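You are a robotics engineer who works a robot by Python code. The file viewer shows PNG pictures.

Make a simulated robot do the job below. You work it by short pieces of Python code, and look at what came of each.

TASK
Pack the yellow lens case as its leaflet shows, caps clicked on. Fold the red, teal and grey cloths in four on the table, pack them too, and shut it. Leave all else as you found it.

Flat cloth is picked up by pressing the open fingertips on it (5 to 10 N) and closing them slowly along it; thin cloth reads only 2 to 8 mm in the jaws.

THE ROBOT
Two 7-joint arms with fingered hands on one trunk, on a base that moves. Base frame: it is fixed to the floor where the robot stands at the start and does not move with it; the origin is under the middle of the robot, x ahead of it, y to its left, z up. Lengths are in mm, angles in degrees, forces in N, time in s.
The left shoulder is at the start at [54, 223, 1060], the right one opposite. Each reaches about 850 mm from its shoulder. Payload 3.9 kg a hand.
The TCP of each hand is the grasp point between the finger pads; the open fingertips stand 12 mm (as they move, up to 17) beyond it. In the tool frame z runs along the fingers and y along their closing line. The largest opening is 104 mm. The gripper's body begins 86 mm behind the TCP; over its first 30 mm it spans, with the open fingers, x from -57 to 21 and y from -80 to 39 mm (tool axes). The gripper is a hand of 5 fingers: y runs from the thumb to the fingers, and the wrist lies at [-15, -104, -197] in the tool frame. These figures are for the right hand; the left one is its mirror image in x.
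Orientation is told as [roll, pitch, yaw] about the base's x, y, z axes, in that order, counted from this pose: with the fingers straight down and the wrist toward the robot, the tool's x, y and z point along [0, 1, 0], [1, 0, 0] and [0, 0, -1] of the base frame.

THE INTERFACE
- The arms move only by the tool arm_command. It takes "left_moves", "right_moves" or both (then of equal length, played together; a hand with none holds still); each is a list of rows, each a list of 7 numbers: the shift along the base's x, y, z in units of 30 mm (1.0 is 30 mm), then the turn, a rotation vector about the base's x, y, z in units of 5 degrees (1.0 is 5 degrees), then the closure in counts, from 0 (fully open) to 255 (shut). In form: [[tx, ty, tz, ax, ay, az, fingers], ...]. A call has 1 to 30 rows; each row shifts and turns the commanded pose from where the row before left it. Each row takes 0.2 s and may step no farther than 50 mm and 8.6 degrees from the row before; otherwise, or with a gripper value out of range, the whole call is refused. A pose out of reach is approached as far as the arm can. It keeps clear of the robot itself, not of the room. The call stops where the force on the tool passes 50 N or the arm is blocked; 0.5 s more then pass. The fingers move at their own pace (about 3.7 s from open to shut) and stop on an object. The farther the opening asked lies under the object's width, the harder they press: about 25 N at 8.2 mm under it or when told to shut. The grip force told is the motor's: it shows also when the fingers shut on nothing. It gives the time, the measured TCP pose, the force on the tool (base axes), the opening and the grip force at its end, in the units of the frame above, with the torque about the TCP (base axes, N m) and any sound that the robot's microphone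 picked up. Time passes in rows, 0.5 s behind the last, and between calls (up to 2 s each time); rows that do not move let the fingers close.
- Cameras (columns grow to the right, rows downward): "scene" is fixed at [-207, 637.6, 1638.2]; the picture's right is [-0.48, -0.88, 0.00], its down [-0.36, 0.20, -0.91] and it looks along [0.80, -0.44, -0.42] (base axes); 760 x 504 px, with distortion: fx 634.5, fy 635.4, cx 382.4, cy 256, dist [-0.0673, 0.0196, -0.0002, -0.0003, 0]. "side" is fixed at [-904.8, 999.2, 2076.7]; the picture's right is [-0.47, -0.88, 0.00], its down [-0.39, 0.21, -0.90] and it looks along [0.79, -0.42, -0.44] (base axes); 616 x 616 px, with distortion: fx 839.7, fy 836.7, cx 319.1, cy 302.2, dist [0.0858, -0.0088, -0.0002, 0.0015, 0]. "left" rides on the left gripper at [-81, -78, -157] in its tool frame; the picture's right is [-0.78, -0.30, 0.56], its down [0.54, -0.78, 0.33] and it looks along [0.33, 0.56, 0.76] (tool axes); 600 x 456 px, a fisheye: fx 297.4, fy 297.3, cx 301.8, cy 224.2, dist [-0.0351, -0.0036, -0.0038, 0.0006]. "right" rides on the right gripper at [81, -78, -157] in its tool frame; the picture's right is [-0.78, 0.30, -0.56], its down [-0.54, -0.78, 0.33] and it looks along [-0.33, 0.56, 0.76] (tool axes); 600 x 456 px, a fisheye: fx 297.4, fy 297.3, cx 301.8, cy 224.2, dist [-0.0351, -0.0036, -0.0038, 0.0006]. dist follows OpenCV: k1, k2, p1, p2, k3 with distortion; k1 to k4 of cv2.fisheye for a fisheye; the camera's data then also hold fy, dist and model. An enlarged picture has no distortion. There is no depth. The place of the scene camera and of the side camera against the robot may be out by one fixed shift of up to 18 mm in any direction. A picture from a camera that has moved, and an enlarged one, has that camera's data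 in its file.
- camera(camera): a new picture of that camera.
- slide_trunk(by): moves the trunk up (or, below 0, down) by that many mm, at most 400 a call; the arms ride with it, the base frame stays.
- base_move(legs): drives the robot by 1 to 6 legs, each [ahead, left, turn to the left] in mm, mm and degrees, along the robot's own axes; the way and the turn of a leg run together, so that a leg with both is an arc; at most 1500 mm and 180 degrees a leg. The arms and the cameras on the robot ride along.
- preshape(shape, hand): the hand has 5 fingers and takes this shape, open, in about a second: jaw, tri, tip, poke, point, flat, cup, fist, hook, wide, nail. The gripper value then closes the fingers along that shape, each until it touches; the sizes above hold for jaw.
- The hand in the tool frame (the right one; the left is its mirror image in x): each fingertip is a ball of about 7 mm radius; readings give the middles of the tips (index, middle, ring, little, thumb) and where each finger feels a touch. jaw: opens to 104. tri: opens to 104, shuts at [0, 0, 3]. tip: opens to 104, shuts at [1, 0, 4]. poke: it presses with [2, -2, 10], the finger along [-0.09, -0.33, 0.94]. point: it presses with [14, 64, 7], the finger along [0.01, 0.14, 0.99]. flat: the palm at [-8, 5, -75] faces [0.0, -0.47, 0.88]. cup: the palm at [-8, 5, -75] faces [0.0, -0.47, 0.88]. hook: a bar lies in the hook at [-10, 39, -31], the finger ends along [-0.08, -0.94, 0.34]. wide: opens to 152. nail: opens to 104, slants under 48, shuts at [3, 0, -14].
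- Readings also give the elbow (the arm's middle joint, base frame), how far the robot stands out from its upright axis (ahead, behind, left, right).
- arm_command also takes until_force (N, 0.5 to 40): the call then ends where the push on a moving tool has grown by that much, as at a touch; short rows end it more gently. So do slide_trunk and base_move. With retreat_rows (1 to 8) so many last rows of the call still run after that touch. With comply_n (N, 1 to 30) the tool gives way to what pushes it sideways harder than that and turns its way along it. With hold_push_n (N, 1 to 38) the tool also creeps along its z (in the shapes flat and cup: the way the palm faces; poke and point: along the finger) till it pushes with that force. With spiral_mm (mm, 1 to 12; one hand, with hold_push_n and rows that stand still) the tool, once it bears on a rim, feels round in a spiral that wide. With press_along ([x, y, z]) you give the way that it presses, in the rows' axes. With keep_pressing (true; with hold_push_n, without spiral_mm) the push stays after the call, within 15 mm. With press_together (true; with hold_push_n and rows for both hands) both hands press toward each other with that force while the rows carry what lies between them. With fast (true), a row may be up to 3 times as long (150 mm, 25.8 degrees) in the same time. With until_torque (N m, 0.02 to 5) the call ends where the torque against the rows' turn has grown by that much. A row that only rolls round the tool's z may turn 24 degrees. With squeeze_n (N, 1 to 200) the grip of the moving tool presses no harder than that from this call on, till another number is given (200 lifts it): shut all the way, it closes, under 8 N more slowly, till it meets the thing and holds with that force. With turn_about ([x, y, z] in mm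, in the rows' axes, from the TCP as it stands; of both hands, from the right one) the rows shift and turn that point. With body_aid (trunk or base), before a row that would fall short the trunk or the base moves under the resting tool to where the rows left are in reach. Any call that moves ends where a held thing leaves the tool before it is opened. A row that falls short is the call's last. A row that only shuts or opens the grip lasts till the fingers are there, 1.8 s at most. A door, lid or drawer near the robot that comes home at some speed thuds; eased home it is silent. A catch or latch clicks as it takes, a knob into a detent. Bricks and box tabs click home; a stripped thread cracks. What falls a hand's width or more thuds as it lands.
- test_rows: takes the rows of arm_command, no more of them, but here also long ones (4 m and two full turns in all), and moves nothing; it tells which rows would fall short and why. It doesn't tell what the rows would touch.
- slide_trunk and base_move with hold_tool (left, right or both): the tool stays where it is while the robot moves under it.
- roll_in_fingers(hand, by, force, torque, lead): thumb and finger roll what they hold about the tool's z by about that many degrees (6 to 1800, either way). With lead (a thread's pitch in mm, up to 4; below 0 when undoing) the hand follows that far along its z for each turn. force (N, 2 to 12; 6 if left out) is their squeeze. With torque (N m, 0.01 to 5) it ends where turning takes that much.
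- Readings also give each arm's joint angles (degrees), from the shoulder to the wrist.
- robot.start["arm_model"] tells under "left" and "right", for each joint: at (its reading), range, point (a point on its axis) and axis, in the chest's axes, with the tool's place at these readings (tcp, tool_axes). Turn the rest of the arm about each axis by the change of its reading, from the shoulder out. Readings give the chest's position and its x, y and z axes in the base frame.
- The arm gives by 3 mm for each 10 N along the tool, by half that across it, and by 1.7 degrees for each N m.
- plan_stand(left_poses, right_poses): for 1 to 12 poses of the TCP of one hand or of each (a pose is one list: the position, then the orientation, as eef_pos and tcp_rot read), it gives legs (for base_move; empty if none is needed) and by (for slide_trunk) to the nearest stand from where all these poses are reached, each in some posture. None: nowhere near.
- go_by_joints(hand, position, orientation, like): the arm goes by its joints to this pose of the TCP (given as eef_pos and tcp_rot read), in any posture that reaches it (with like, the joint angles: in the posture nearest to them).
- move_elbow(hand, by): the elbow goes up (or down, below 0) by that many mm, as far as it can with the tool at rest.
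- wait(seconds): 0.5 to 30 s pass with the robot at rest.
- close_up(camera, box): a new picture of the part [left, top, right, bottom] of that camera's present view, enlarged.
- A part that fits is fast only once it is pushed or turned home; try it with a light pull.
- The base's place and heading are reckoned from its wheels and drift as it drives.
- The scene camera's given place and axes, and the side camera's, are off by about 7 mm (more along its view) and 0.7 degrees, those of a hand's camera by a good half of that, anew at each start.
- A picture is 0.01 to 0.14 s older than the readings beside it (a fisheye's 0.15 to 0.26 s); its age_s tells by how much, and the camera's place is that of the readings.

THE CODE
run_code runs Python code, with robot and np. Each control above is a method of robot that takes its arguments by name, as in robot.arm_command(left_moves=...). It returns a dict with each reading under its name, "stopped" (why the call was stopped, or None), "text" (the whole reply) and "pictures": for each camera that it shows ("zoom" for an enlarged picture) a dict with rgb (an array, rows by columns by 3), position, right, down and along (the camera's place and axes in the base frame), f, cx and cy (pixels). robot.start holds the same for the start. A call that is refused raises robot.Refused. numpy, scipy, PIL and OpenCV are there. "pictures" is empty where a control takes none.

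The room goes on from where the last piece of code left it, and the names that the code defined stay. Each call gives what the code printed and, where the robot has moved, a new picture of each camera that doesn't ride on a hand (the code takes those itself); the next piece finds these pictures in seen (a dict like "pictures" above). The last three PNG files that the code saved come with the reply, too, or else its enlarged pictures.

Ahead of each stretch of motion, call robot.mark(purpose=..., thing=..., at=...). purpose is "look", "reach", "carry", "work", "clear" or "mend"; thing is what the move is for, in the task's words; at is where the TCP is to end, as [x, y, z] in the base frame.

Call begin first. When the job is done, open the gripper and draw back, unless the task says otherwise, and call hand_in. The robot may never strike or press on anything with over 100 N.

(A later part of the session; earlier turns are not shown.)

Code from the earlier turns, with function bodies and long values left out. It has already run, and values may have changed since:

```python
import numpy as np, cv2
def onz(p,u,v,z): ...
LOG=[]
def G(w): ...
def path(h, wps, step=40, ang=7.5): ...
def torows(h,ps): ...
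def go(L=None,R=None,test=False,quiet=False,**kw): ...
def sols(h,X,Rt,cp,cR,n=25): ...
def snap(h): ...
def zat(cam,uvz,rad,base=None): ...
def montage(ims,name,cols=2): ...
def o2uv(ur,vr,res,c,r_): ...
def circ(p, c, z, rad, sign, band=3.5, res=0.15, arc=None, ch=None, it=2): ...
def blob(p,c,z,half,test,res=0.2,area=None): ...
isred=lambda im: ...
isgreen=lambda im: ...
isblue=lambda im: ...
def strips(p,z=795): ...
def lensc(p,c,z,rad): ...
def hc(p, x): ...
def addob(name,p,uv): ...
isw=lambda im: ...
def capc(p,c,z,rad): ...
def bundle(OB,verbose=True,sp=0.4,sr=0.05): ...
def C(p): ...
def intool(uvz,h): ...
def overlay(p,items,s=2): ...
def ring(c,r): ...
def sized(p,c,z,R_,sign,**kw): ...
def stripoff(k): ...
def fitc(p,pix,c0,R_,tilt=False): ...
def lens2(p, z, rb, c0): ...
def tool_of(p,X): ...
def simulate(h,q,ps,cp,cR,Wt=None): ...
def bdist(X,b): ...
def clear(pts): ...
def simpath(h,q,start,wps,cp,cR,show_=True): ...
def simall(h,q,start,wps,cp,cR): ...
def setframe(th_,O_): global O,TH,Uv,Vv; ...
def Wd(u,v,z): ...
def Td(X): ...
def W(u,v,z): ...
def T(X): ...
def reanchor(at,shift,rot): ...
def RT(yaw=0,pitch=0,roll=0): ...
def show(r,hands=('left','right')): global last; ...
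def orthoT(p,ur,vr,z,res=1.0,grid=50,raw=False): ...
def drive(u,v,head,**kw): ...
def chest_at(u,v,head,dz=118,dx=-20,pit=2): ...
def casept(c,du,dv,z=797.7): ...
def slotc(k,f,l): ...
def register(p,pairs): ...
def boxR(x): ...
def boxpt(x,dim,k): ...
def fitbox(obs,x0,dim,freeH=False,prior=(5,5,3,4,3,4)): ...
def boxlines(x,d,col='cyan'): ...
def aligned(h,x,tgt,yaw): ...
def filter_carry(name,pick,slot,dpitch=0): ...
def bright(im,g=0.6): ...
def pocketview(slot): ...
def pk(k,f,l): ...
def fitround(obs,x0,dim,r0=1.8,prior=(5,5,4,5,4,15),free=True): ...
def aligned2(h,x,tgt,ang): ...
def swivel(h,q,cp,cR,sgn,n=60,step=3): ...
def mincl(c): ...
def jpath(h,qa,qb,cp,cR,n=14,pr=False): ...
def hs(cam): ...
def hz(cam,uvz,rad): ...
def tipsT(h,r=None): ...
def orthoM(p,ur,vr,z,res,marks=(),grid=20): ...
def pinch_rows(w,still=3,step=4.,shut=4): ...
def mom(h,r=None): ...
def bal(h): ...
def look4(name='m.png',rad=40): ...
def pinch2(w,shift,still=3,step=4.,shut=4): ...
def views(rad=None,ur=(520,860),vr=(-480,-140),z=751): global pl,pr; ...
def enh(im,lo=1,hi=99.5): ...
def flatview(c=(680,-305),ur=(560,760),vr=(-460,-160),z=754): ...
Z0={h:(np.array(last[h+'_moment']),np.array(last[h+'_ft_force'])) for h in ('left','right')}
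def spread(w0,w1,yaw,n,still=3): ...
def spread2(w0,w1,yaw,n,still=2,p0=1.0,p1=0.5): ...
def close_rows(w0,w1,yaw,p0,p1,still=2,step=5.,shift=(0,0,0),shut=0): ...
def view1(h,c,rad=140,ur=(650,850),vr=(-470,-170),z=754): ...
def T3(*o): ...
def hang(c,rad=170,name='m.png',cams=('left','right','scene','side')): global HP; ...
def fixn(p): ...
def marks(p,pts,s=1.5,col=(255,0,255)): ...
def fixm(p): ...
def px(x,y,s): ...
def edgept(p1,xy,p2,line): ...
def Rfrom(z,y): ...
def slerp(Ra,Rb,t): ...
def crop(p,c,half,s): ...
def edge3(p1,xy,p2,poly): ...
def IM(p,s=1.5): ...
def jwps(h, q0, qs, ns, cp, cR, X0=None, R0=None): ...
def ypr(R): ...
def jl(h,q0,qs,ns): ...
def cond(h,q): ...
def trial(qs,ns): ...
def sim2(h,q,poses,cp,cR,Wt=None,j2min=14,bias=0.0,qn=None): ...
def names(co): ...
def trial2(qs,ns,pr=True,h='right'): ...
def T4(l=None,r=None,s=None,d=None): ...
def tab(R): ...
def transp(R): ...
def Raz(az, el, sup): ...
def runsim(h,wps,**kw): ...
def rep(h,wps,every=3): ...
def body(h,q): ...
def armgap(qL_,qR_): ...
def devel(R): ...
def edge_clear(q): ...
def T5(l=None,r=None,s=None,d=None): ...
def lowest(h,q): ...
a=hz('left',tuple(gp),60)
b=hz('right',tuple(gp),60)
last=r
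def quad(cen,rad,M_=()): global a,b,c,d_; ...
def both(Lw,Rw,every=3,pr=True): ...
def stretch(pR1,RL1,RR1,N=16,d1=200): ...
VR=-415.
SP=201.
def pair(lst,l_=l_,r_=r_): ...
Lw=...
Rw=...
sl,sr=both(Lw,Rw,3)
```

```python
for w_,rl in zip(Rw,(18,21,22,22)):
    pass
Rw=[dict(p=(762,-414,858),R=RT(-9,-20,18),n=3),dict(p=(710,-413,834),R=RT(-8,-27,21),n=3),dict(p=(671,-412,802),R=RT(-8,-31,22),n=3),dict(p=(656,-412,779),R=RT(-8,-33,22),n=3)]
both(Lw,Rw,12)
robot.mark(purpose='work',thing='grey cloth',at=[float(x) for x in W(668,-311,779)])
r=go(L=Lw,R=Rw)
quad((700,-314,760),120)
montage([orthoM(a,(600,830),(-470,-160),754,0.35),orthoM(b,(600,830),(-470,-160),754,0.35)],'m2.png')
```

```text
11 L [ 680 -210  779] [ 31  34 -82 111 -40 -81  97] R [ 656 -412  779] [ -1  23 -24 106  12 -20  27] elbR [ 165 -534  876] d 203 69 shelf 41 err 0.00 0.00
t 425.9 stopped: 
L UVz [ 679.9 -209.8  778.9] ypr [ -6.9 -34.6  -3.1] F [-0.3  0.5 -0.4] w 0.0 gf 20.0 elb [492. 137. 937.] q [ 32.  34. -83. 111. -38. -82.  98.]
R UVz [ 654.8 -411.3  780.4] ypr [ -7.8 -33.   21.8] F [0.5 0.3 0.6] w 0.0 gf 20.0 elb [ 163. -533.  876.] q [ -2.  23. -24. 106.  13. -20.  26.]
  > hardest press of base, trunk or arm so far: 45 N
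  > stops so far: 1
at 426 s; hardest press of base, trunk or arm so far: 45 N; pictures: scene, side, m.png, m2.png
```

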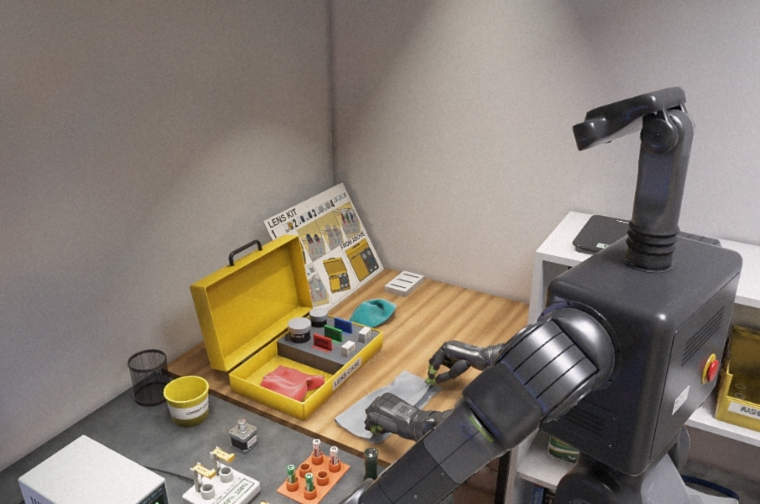

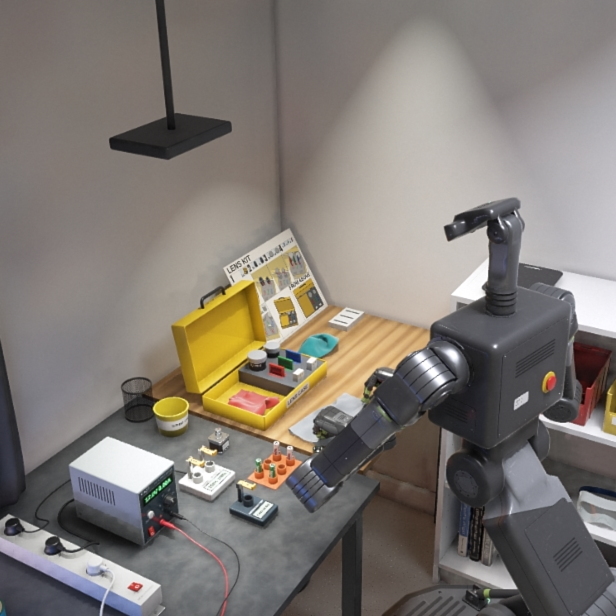

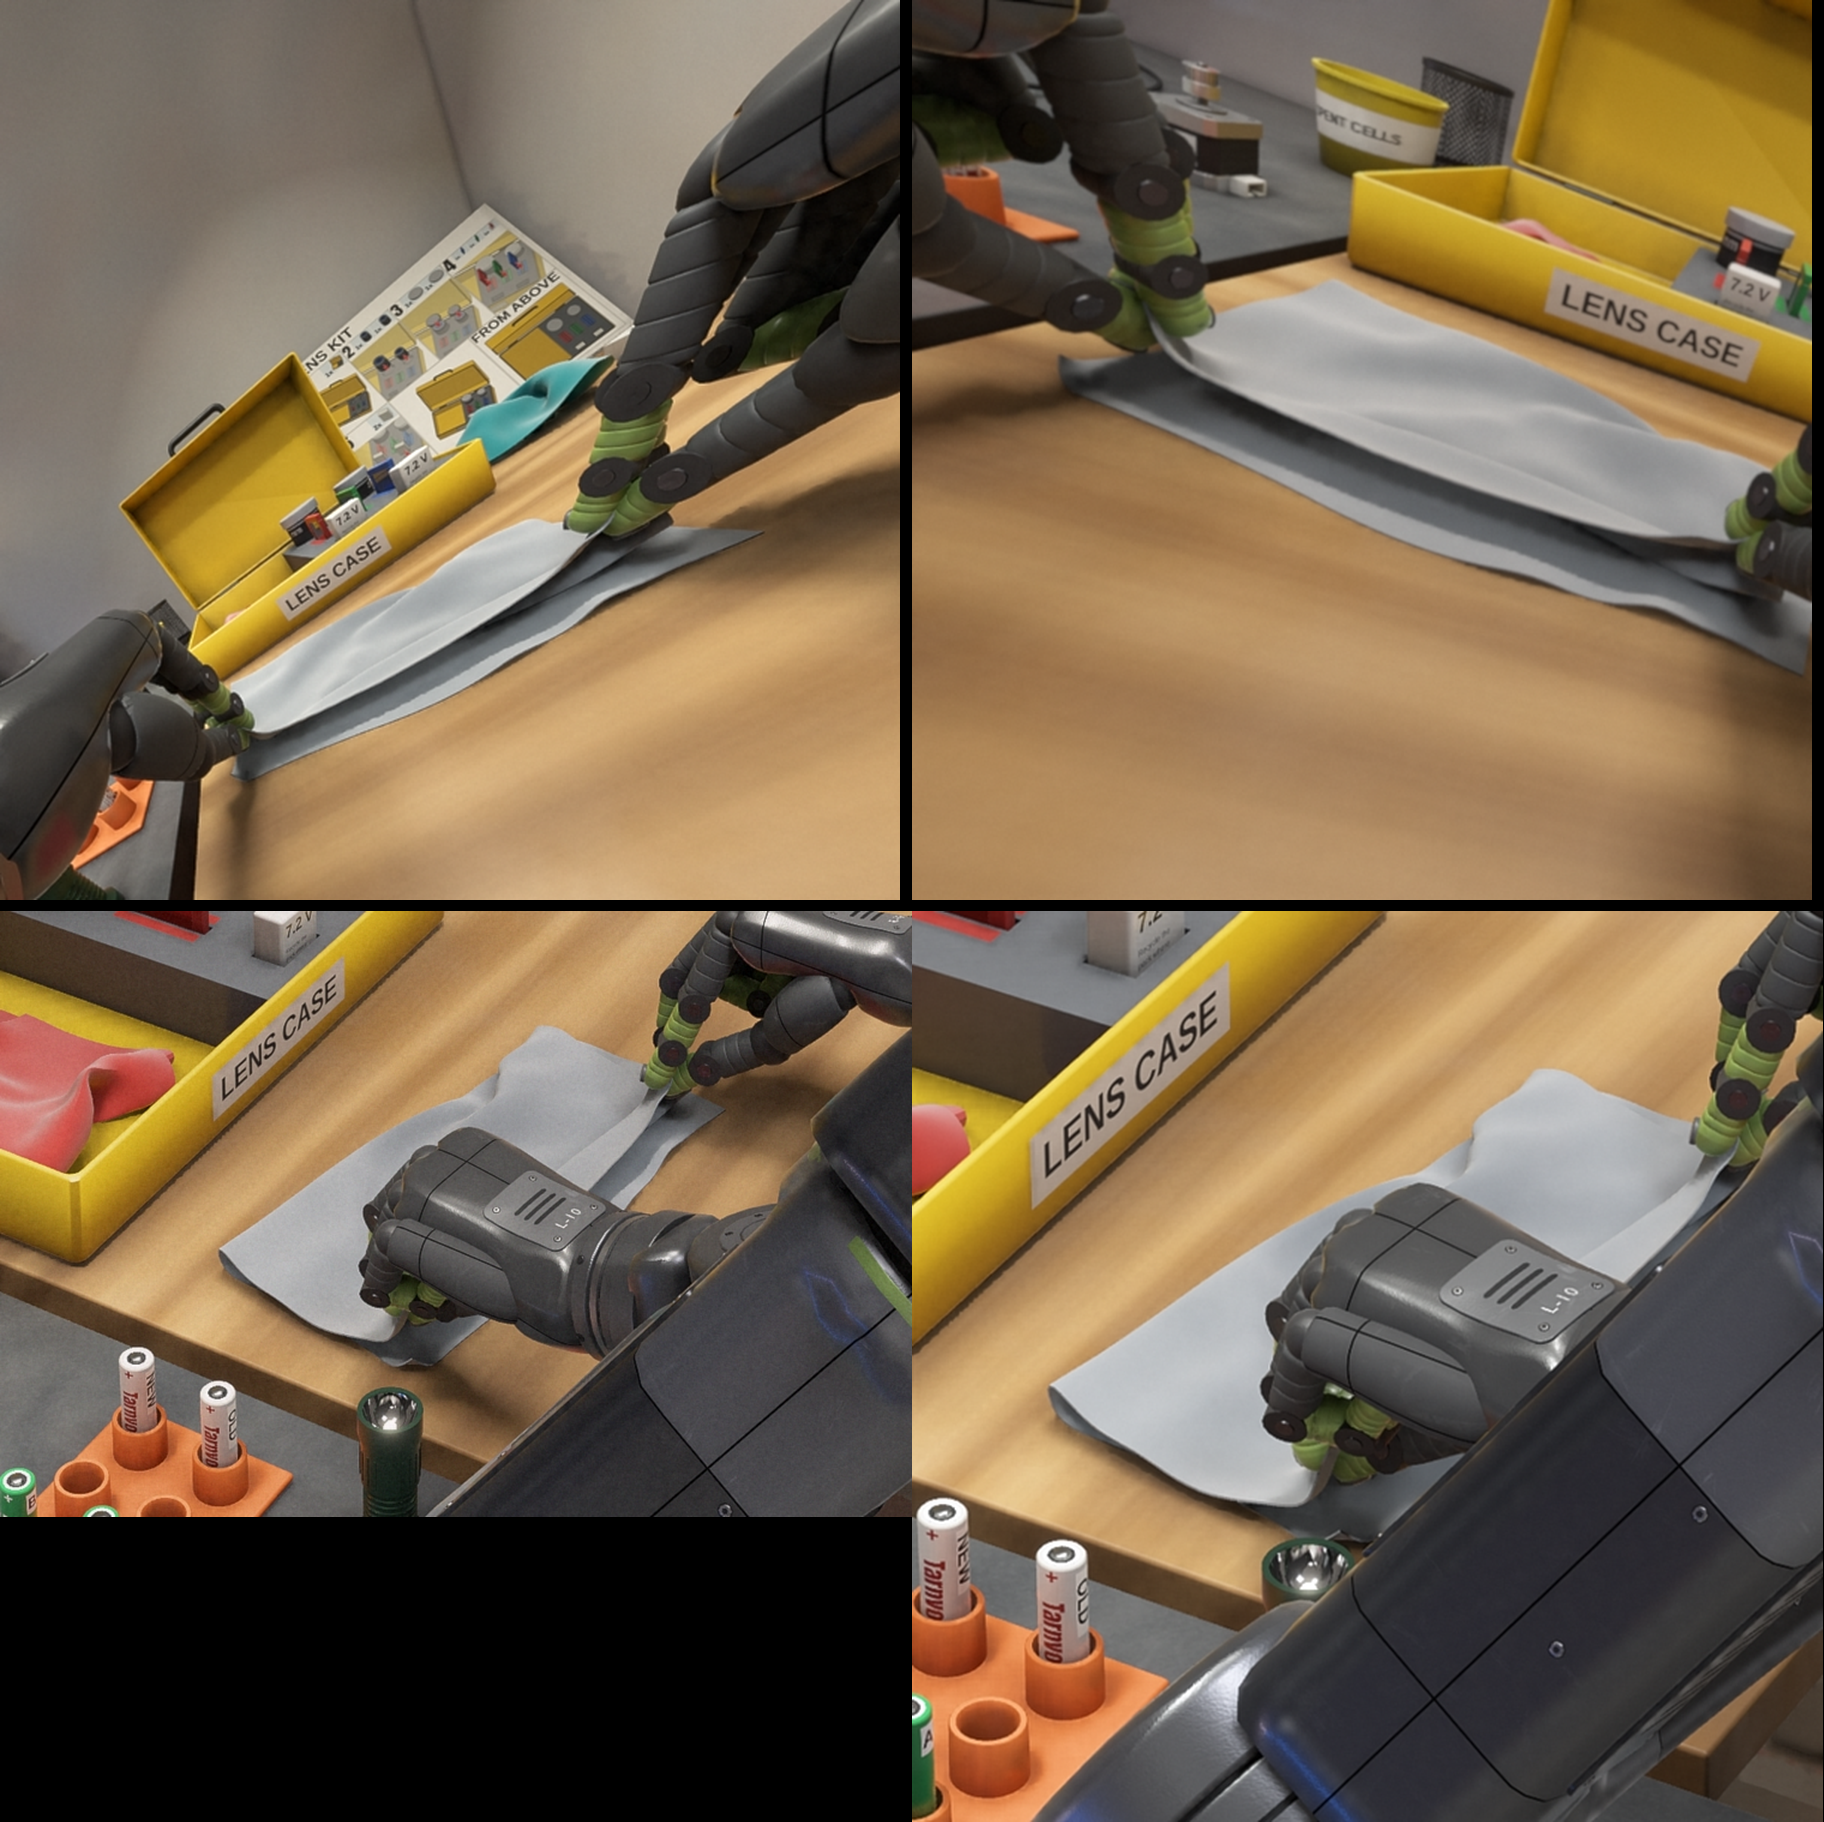

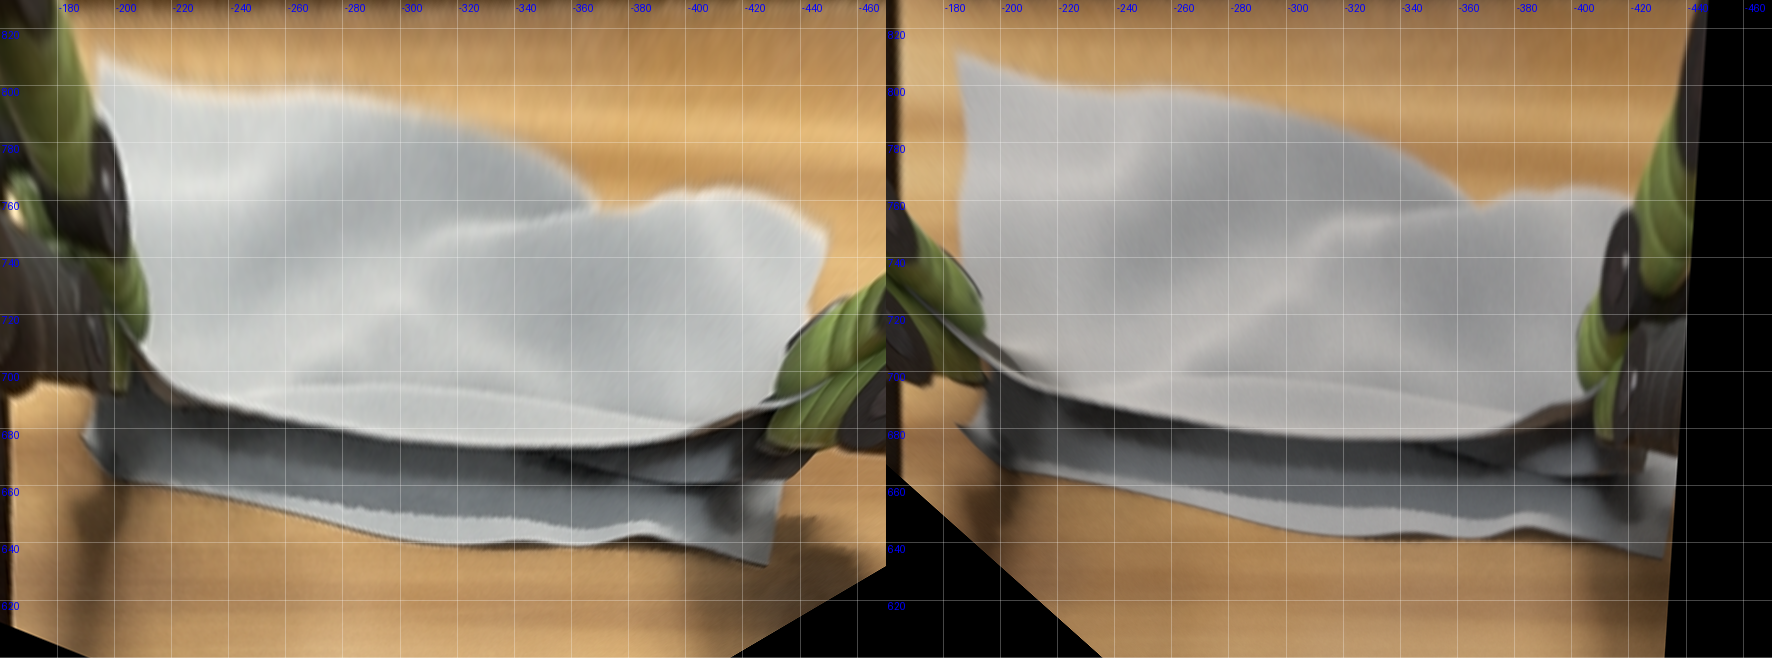

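```python
quad((670,-412,765),50)
```

```text
at 426 s; hardest press of base, trunk or arm so far: 45 N; pictures: m.png
```

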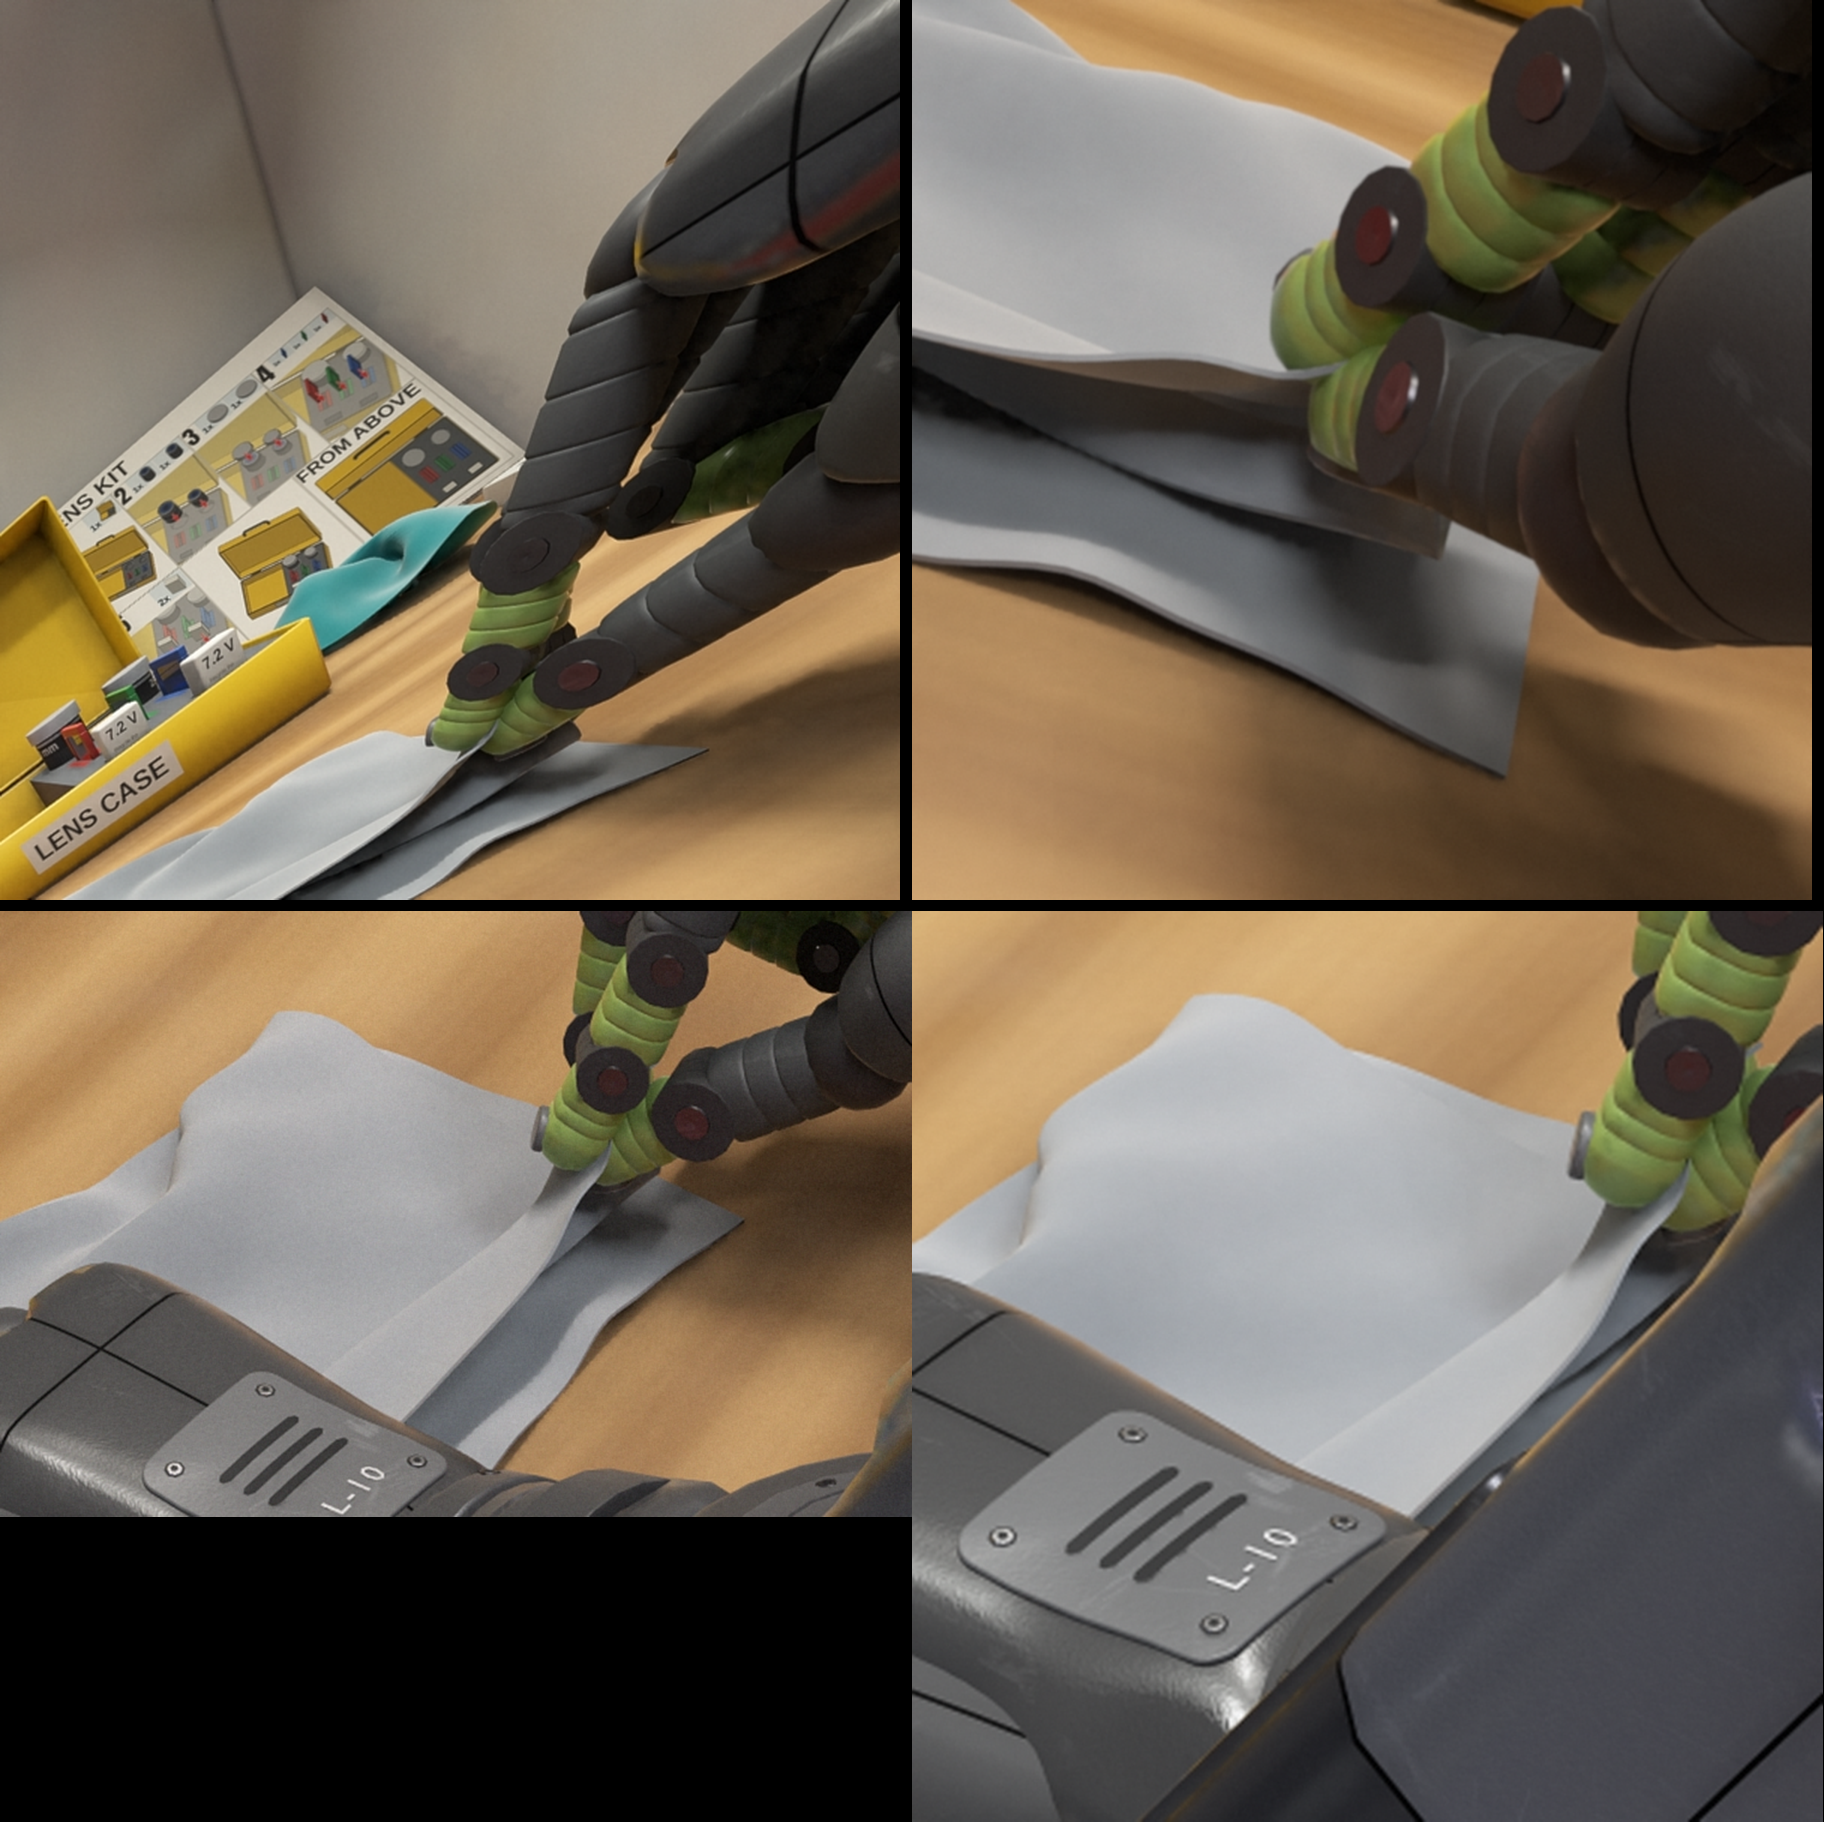

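```python
Lw=[dict(p=(673,-209,777),n=2),dict(g=G(20),n=1),dict(p=(655,-207,783),n=2),dict(p=(650,-215,825),R=RT(-18,-26,-3),g=G(36),n=3),dict(p=(690,-280,850),R=RT(-60,-10,0),g=G(62),n=7),dict(p=(708,-306,830),R=RT(-97,0,0),g=G(70),n=6)]
Rw=[dict(p=(644,-413,777),n=2),dict(g=G(20),n=1),dict(p=(628,-414,784),n=2),dict(p=(640,-430,830),R=RT(-10,-32,15),g=G(30),n=3),dict(p=(740,-520,890),R=RT(-18,-28,0),g=G(40),n=9)]
sl,sr=both(Lw,Rw,3); print([round(cond('right',x[0]),2) for x in sr],[round(cond('left',x[0]),2) for x in sl]); print(np.round(sl[-1][1]))
go(L=Lw,R=Rw,test=True)
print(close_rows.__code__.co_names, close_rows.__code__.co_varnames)
for x in LOG[-1:]: print(type(x), x.keys() if isinstance(x,dict) else len(x))
```

```text
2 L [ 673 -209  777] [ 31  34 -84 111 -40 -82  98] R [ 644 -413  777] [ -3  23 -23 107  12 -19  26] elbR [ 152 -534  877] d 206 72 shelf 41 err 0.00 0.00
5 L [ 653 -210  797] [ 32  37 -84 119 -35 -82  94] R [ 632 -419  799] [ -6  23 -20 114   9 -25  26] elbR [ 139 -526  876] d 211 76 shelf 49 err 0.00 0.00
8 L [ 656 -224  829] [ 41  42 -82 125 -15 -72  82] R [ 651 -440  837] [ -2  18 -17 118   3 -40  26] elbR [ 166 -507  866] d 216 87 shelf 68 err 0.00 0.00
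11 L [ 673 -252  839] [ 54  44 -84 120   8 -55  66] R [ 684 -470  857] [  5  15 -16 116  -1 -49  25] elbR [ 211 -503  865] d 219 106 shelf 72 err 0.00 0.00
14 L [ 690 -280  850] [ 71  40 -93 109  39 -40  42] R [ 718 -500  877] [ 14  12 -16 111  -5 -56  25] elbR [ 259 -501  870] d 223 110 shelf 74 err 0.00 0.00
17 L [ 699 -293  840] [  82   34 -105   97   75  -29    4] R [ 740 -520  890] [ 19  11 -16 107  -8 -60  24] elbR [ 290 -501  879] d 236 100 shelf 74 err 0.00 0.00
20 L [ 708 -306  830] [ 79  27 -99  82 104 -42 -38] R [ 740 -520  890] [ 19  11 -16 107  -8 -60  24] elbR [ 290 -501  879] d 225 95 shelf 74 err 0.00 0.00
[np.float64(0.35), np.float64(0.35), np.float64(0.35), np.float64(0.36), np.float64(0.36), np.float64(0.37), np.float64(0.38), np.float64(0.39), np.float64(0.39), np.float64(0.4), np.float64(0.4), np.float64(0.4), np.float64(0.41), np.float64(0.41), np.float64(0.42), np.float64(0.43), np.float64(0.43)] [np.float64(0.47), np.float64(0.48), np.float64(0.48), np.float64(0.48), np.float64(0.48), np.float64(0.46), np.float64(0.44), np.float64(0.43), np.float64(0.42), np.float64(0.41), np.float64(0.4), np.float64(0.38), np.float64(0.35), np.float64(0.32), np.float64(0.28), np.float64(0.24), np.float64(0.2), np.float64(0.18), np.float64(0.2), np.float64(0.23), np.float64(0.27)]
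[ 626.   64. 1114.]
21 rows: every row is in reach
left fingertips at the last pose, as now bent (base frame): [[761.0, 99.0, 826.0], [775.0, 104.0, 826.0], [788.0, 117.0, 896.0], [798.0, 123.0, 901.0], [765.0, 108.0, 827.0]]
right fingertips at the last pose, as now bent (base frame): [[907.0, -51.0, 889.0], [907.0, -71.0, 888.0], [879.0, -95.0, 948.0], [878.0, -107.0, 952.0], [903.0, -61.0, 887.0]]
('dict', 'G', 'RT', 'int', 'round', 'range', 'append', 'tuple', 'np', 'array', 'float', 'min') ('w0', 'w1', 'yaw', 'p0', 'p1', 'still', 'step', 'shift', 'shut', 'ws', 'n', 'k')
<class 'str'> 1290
at 426 s; hardest press of base, trunk or arm so far: 45 N; pictures: scene, side
```

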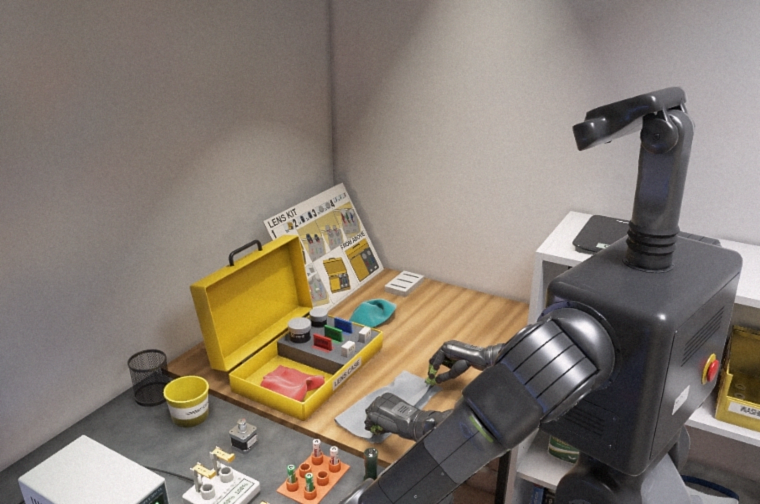

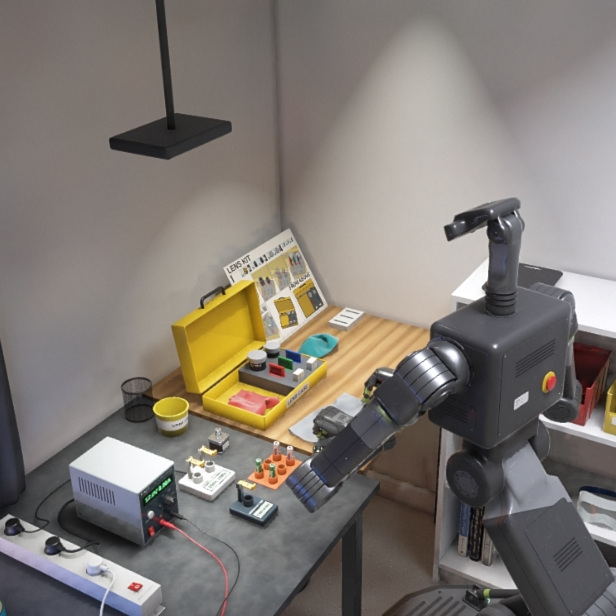

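```python
robot.mark(purpose='reach',thing='grey cloth',at=[float(x) for x in W(708,-306,830)])
r=go(L=Lw,R=Rw)
quad((710,-314,760),135)
montage([orthoM(a,(600,830),(-470,-160),756,0.35),orthoM(b,(600,830),(-470,-160),756,0.35)],'m2.png')
```

```text
t 432.2 stopped: 
L UVz [ 707.8 -306.3  830.6] ypr [-96.9   0.2  -0.1] F [1.5 0.1 0.5] w 66.8 gf 0.1 elb [ 629.   66. 1117.] q [  80.   27. -100.   83.  103.  -42.  -36.]
R UVz [ 738.2 -519.3  891.1] ypr [-17.9 -27.9  -0.1] F [0.3 0.4 0.9] w 40.2 gf 0.1 elb [ 289. -505.  879.] q [ 19.  12. -16. 109.  -8. -61.  25.]
  > hardest press of base, trunk or arm so far: 45 N
  > stops so far: 1
at 432 s; hardest press of base, trunk or arm so far: 45 N; pictures: scene, side, m.png, m2.png
```

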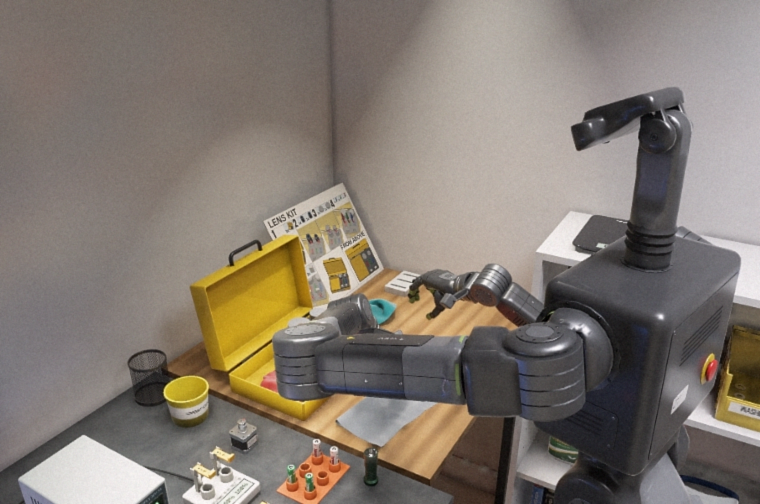

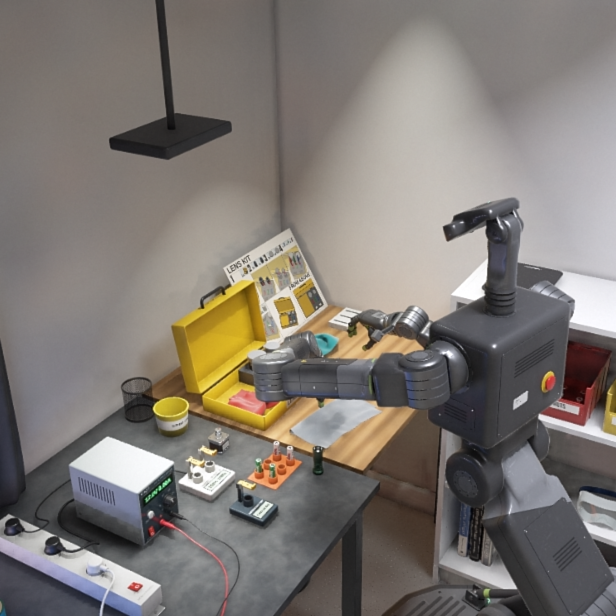

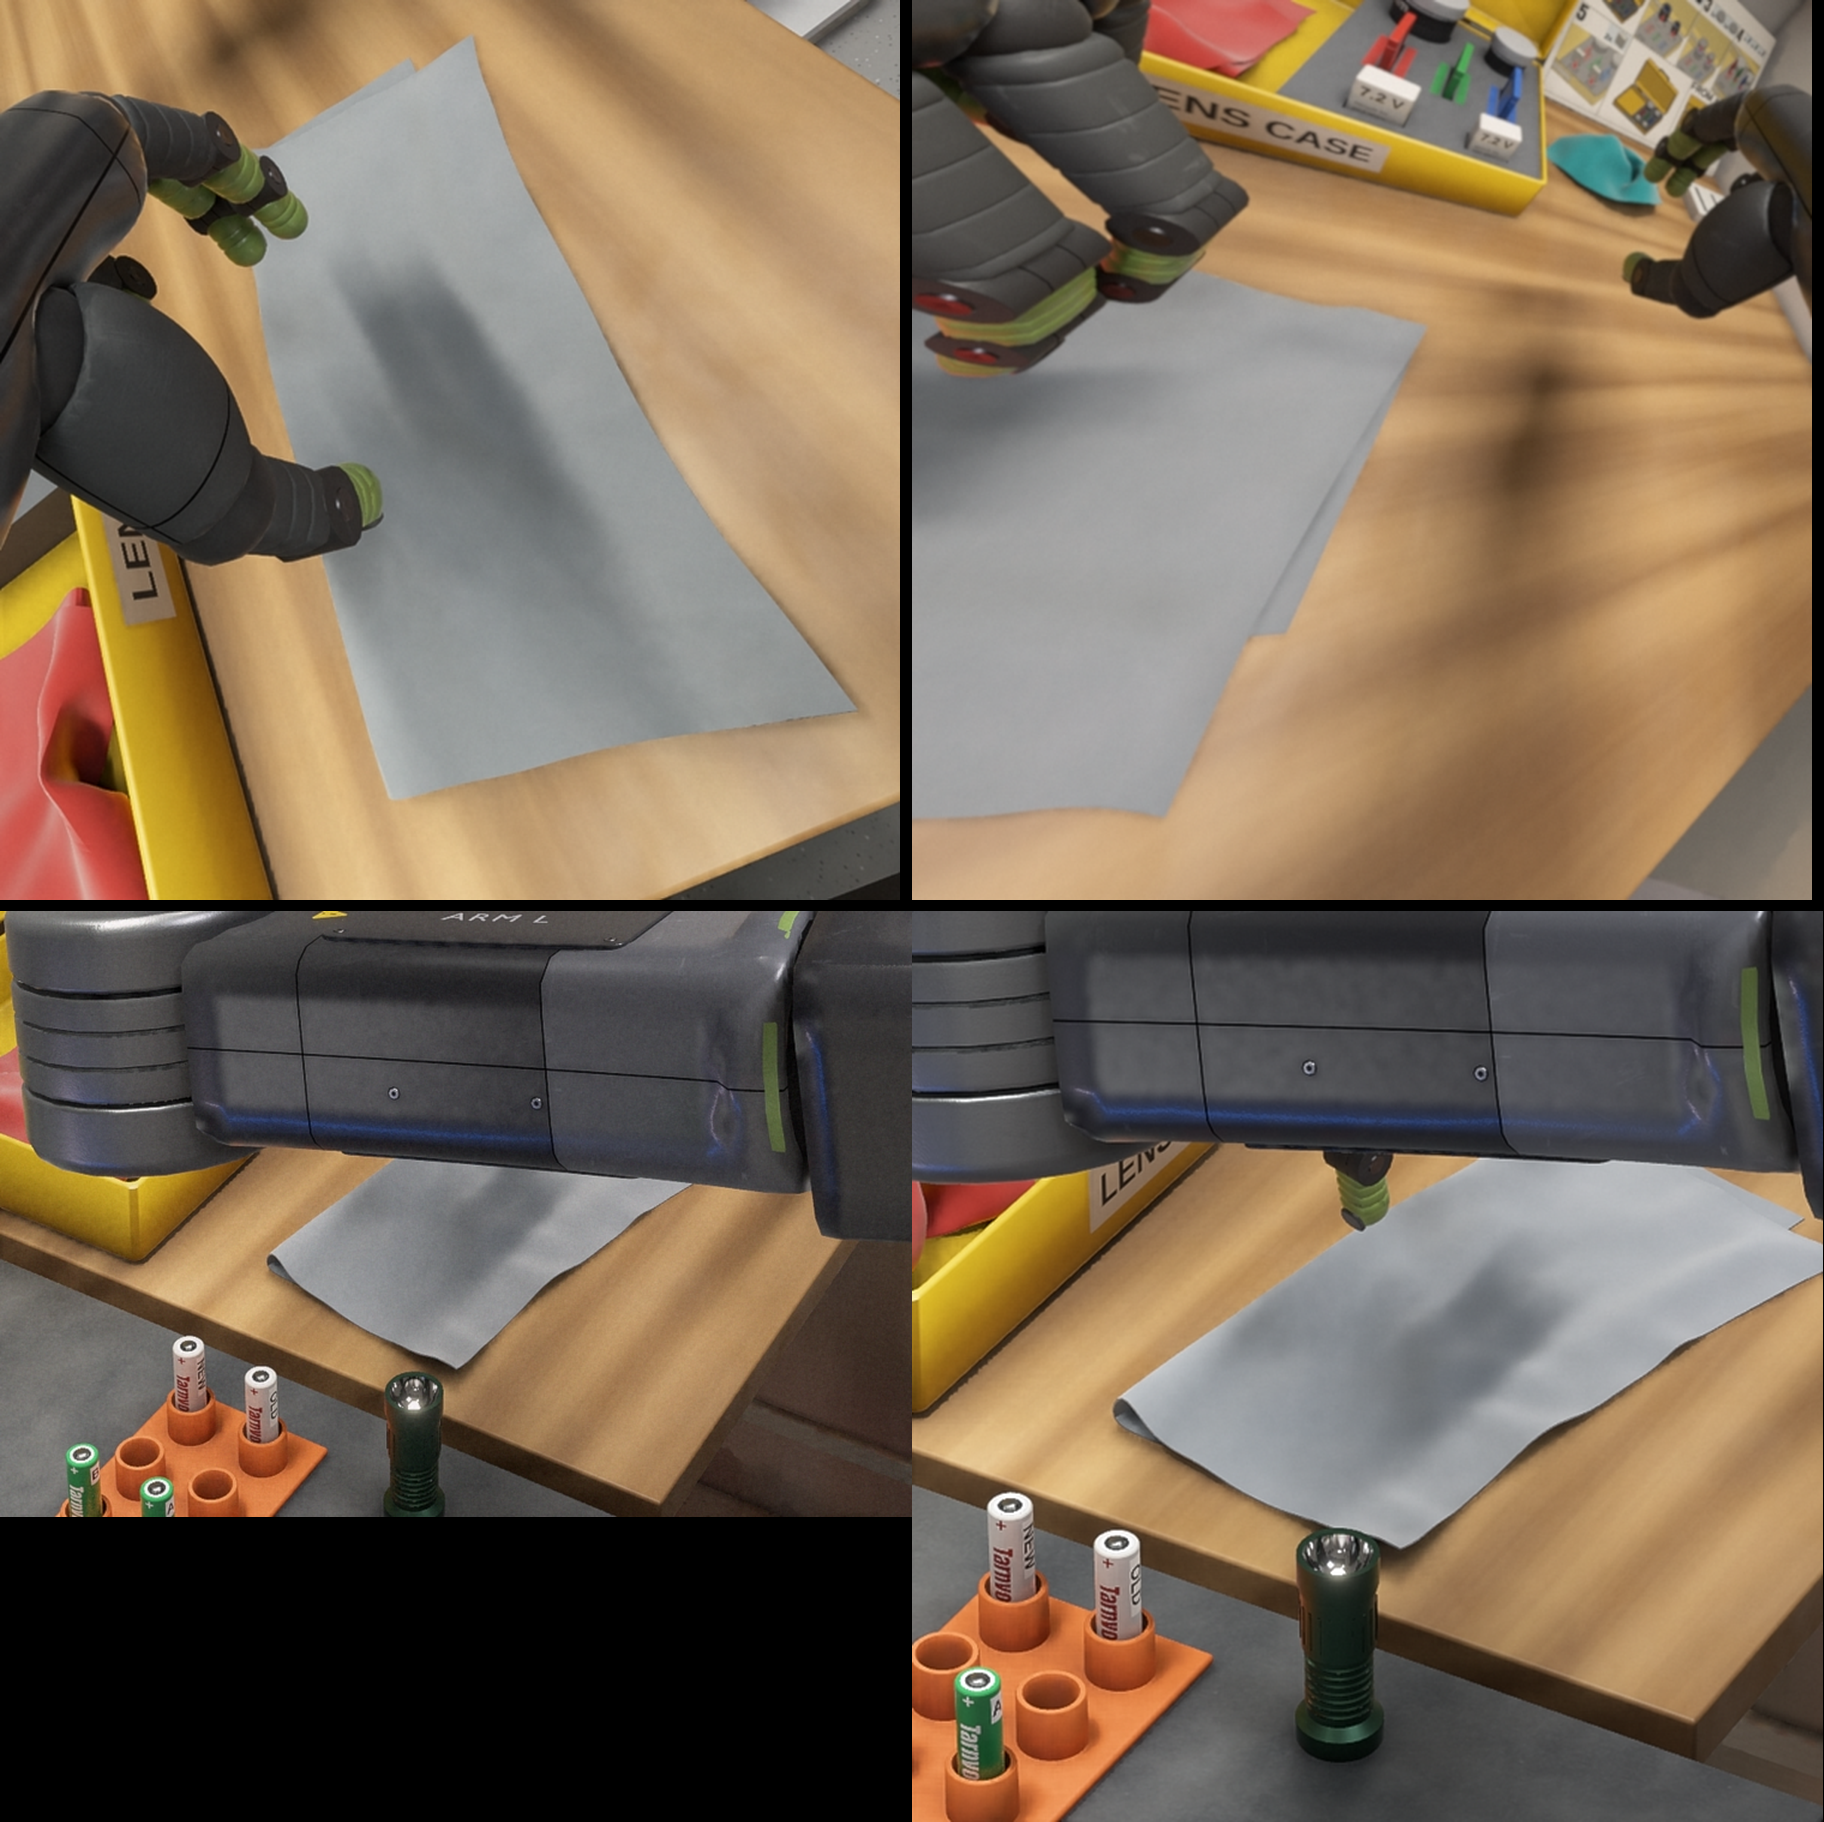

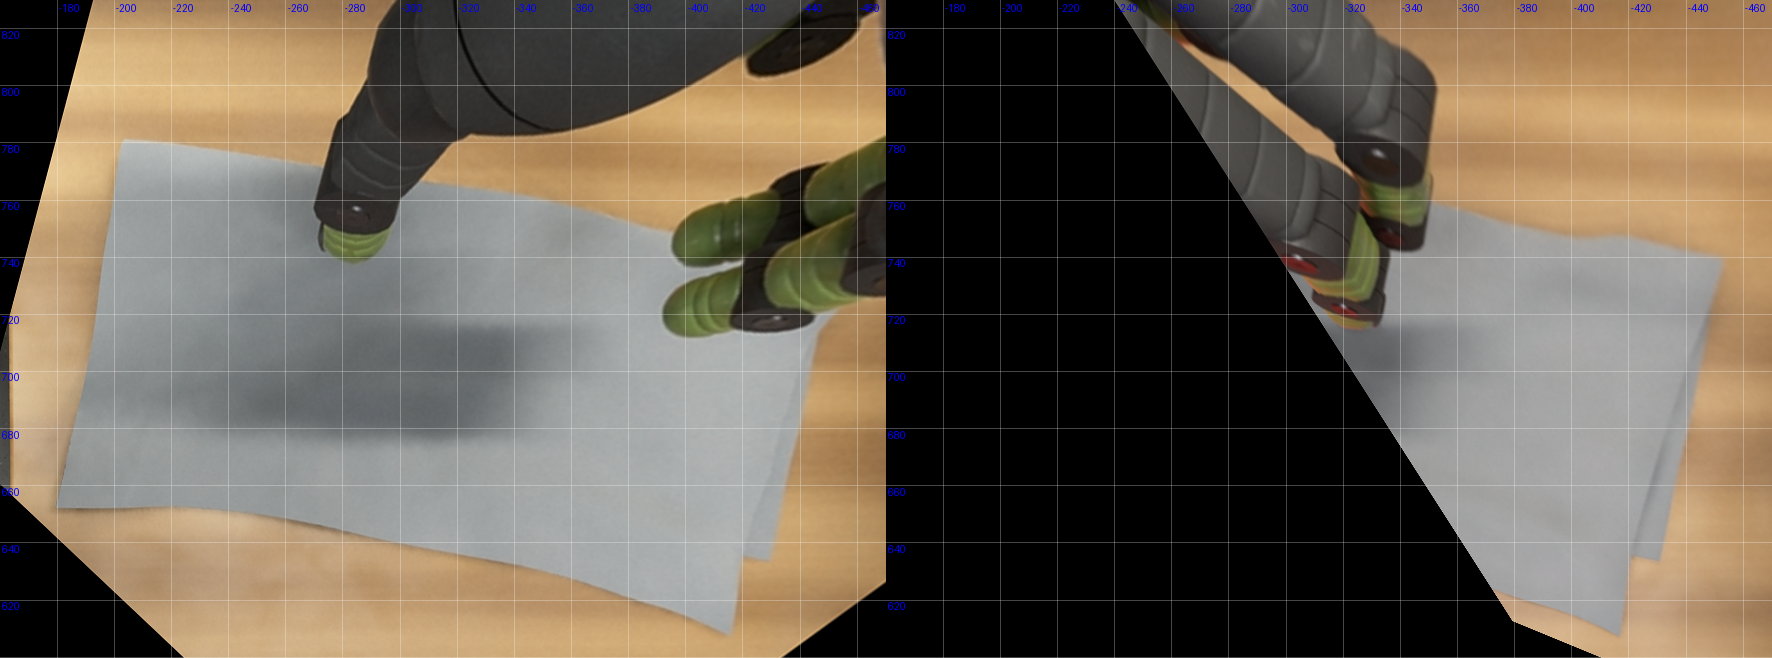

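```python
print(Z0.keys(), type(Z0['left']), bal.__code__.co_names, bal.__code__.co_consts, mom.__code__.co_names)
print(close_rows(70,10,-99,-0.4,0,shut=3)[:4], len(close_rows(70,10,-99,-0.4,0,shut=3)), close_rows(70,10,-99,-0.4,0,shut=3)[-2:])
YW=-99; ydir=Td(RT(YW)[:,1]); cen=np.array([698,-314.5,0])-8*ydir; print(cen,ydir)
robot.mark(purpose='reach',thing='grey cloth',at=[float(x) for x in W(cen[0],cen[1],765)])
r=go(L=[dict(p=(cen[0],cen[1],790),R=RT(YW,-0.4),g=G(72),n=3),dict(p=(cen[0],cen[1],770),n=3),dict(n=2)])
Z0['left']=last
print(tipsT('left'))
```

```text
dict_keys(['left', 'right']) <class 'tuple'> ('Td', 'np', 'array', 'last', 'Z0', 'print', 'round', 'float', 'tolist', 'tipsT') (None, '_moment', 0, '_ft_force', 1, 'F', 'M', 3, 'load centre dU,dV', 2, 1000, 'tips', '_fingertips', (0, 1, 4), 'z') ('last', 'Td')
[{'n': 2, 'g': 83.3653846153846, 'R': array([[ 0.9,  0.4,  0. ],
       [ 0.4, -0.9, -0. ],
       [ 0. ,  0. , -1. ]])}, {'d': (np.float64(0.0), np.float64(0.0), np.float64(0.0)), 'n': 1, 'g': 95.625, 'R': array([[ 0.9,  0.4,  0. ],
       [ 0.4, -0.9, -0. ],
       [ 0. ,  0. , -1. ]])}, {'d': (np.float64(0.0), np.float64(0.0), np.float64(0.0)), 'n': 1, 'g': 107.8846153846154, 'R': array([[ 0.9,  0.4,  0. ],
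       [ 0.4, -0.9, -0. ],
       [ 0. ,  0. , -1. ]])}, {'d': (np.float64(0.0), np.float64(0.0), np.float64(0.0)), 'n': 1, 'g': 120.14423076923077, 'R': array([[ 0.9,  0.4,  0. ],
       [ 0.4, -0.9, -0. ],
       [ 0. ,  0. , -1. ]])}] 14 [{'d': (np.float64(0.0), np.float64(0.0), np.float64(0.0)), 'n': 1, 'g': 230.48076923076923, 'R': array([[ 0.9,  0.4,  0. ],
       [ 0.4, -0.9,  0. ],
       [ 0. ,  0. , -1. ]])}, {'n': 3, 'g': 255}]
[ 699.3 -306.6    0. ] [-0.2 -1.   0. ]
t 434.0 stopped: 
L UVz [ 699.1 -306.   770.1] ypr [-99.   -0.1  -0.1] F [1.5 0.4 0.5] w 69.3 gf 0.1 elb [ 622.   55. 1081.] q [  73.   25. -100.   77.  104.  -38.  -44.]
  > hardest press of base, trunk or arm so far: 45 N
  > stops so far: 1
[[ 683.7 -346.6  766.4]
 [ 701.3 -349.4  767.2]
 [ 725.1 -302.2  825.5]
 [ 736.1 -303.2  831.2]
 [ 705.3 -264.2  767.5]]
at 434 s; hardest press of base, trunk or arm so far: 45 N; pictures: scene, side
```

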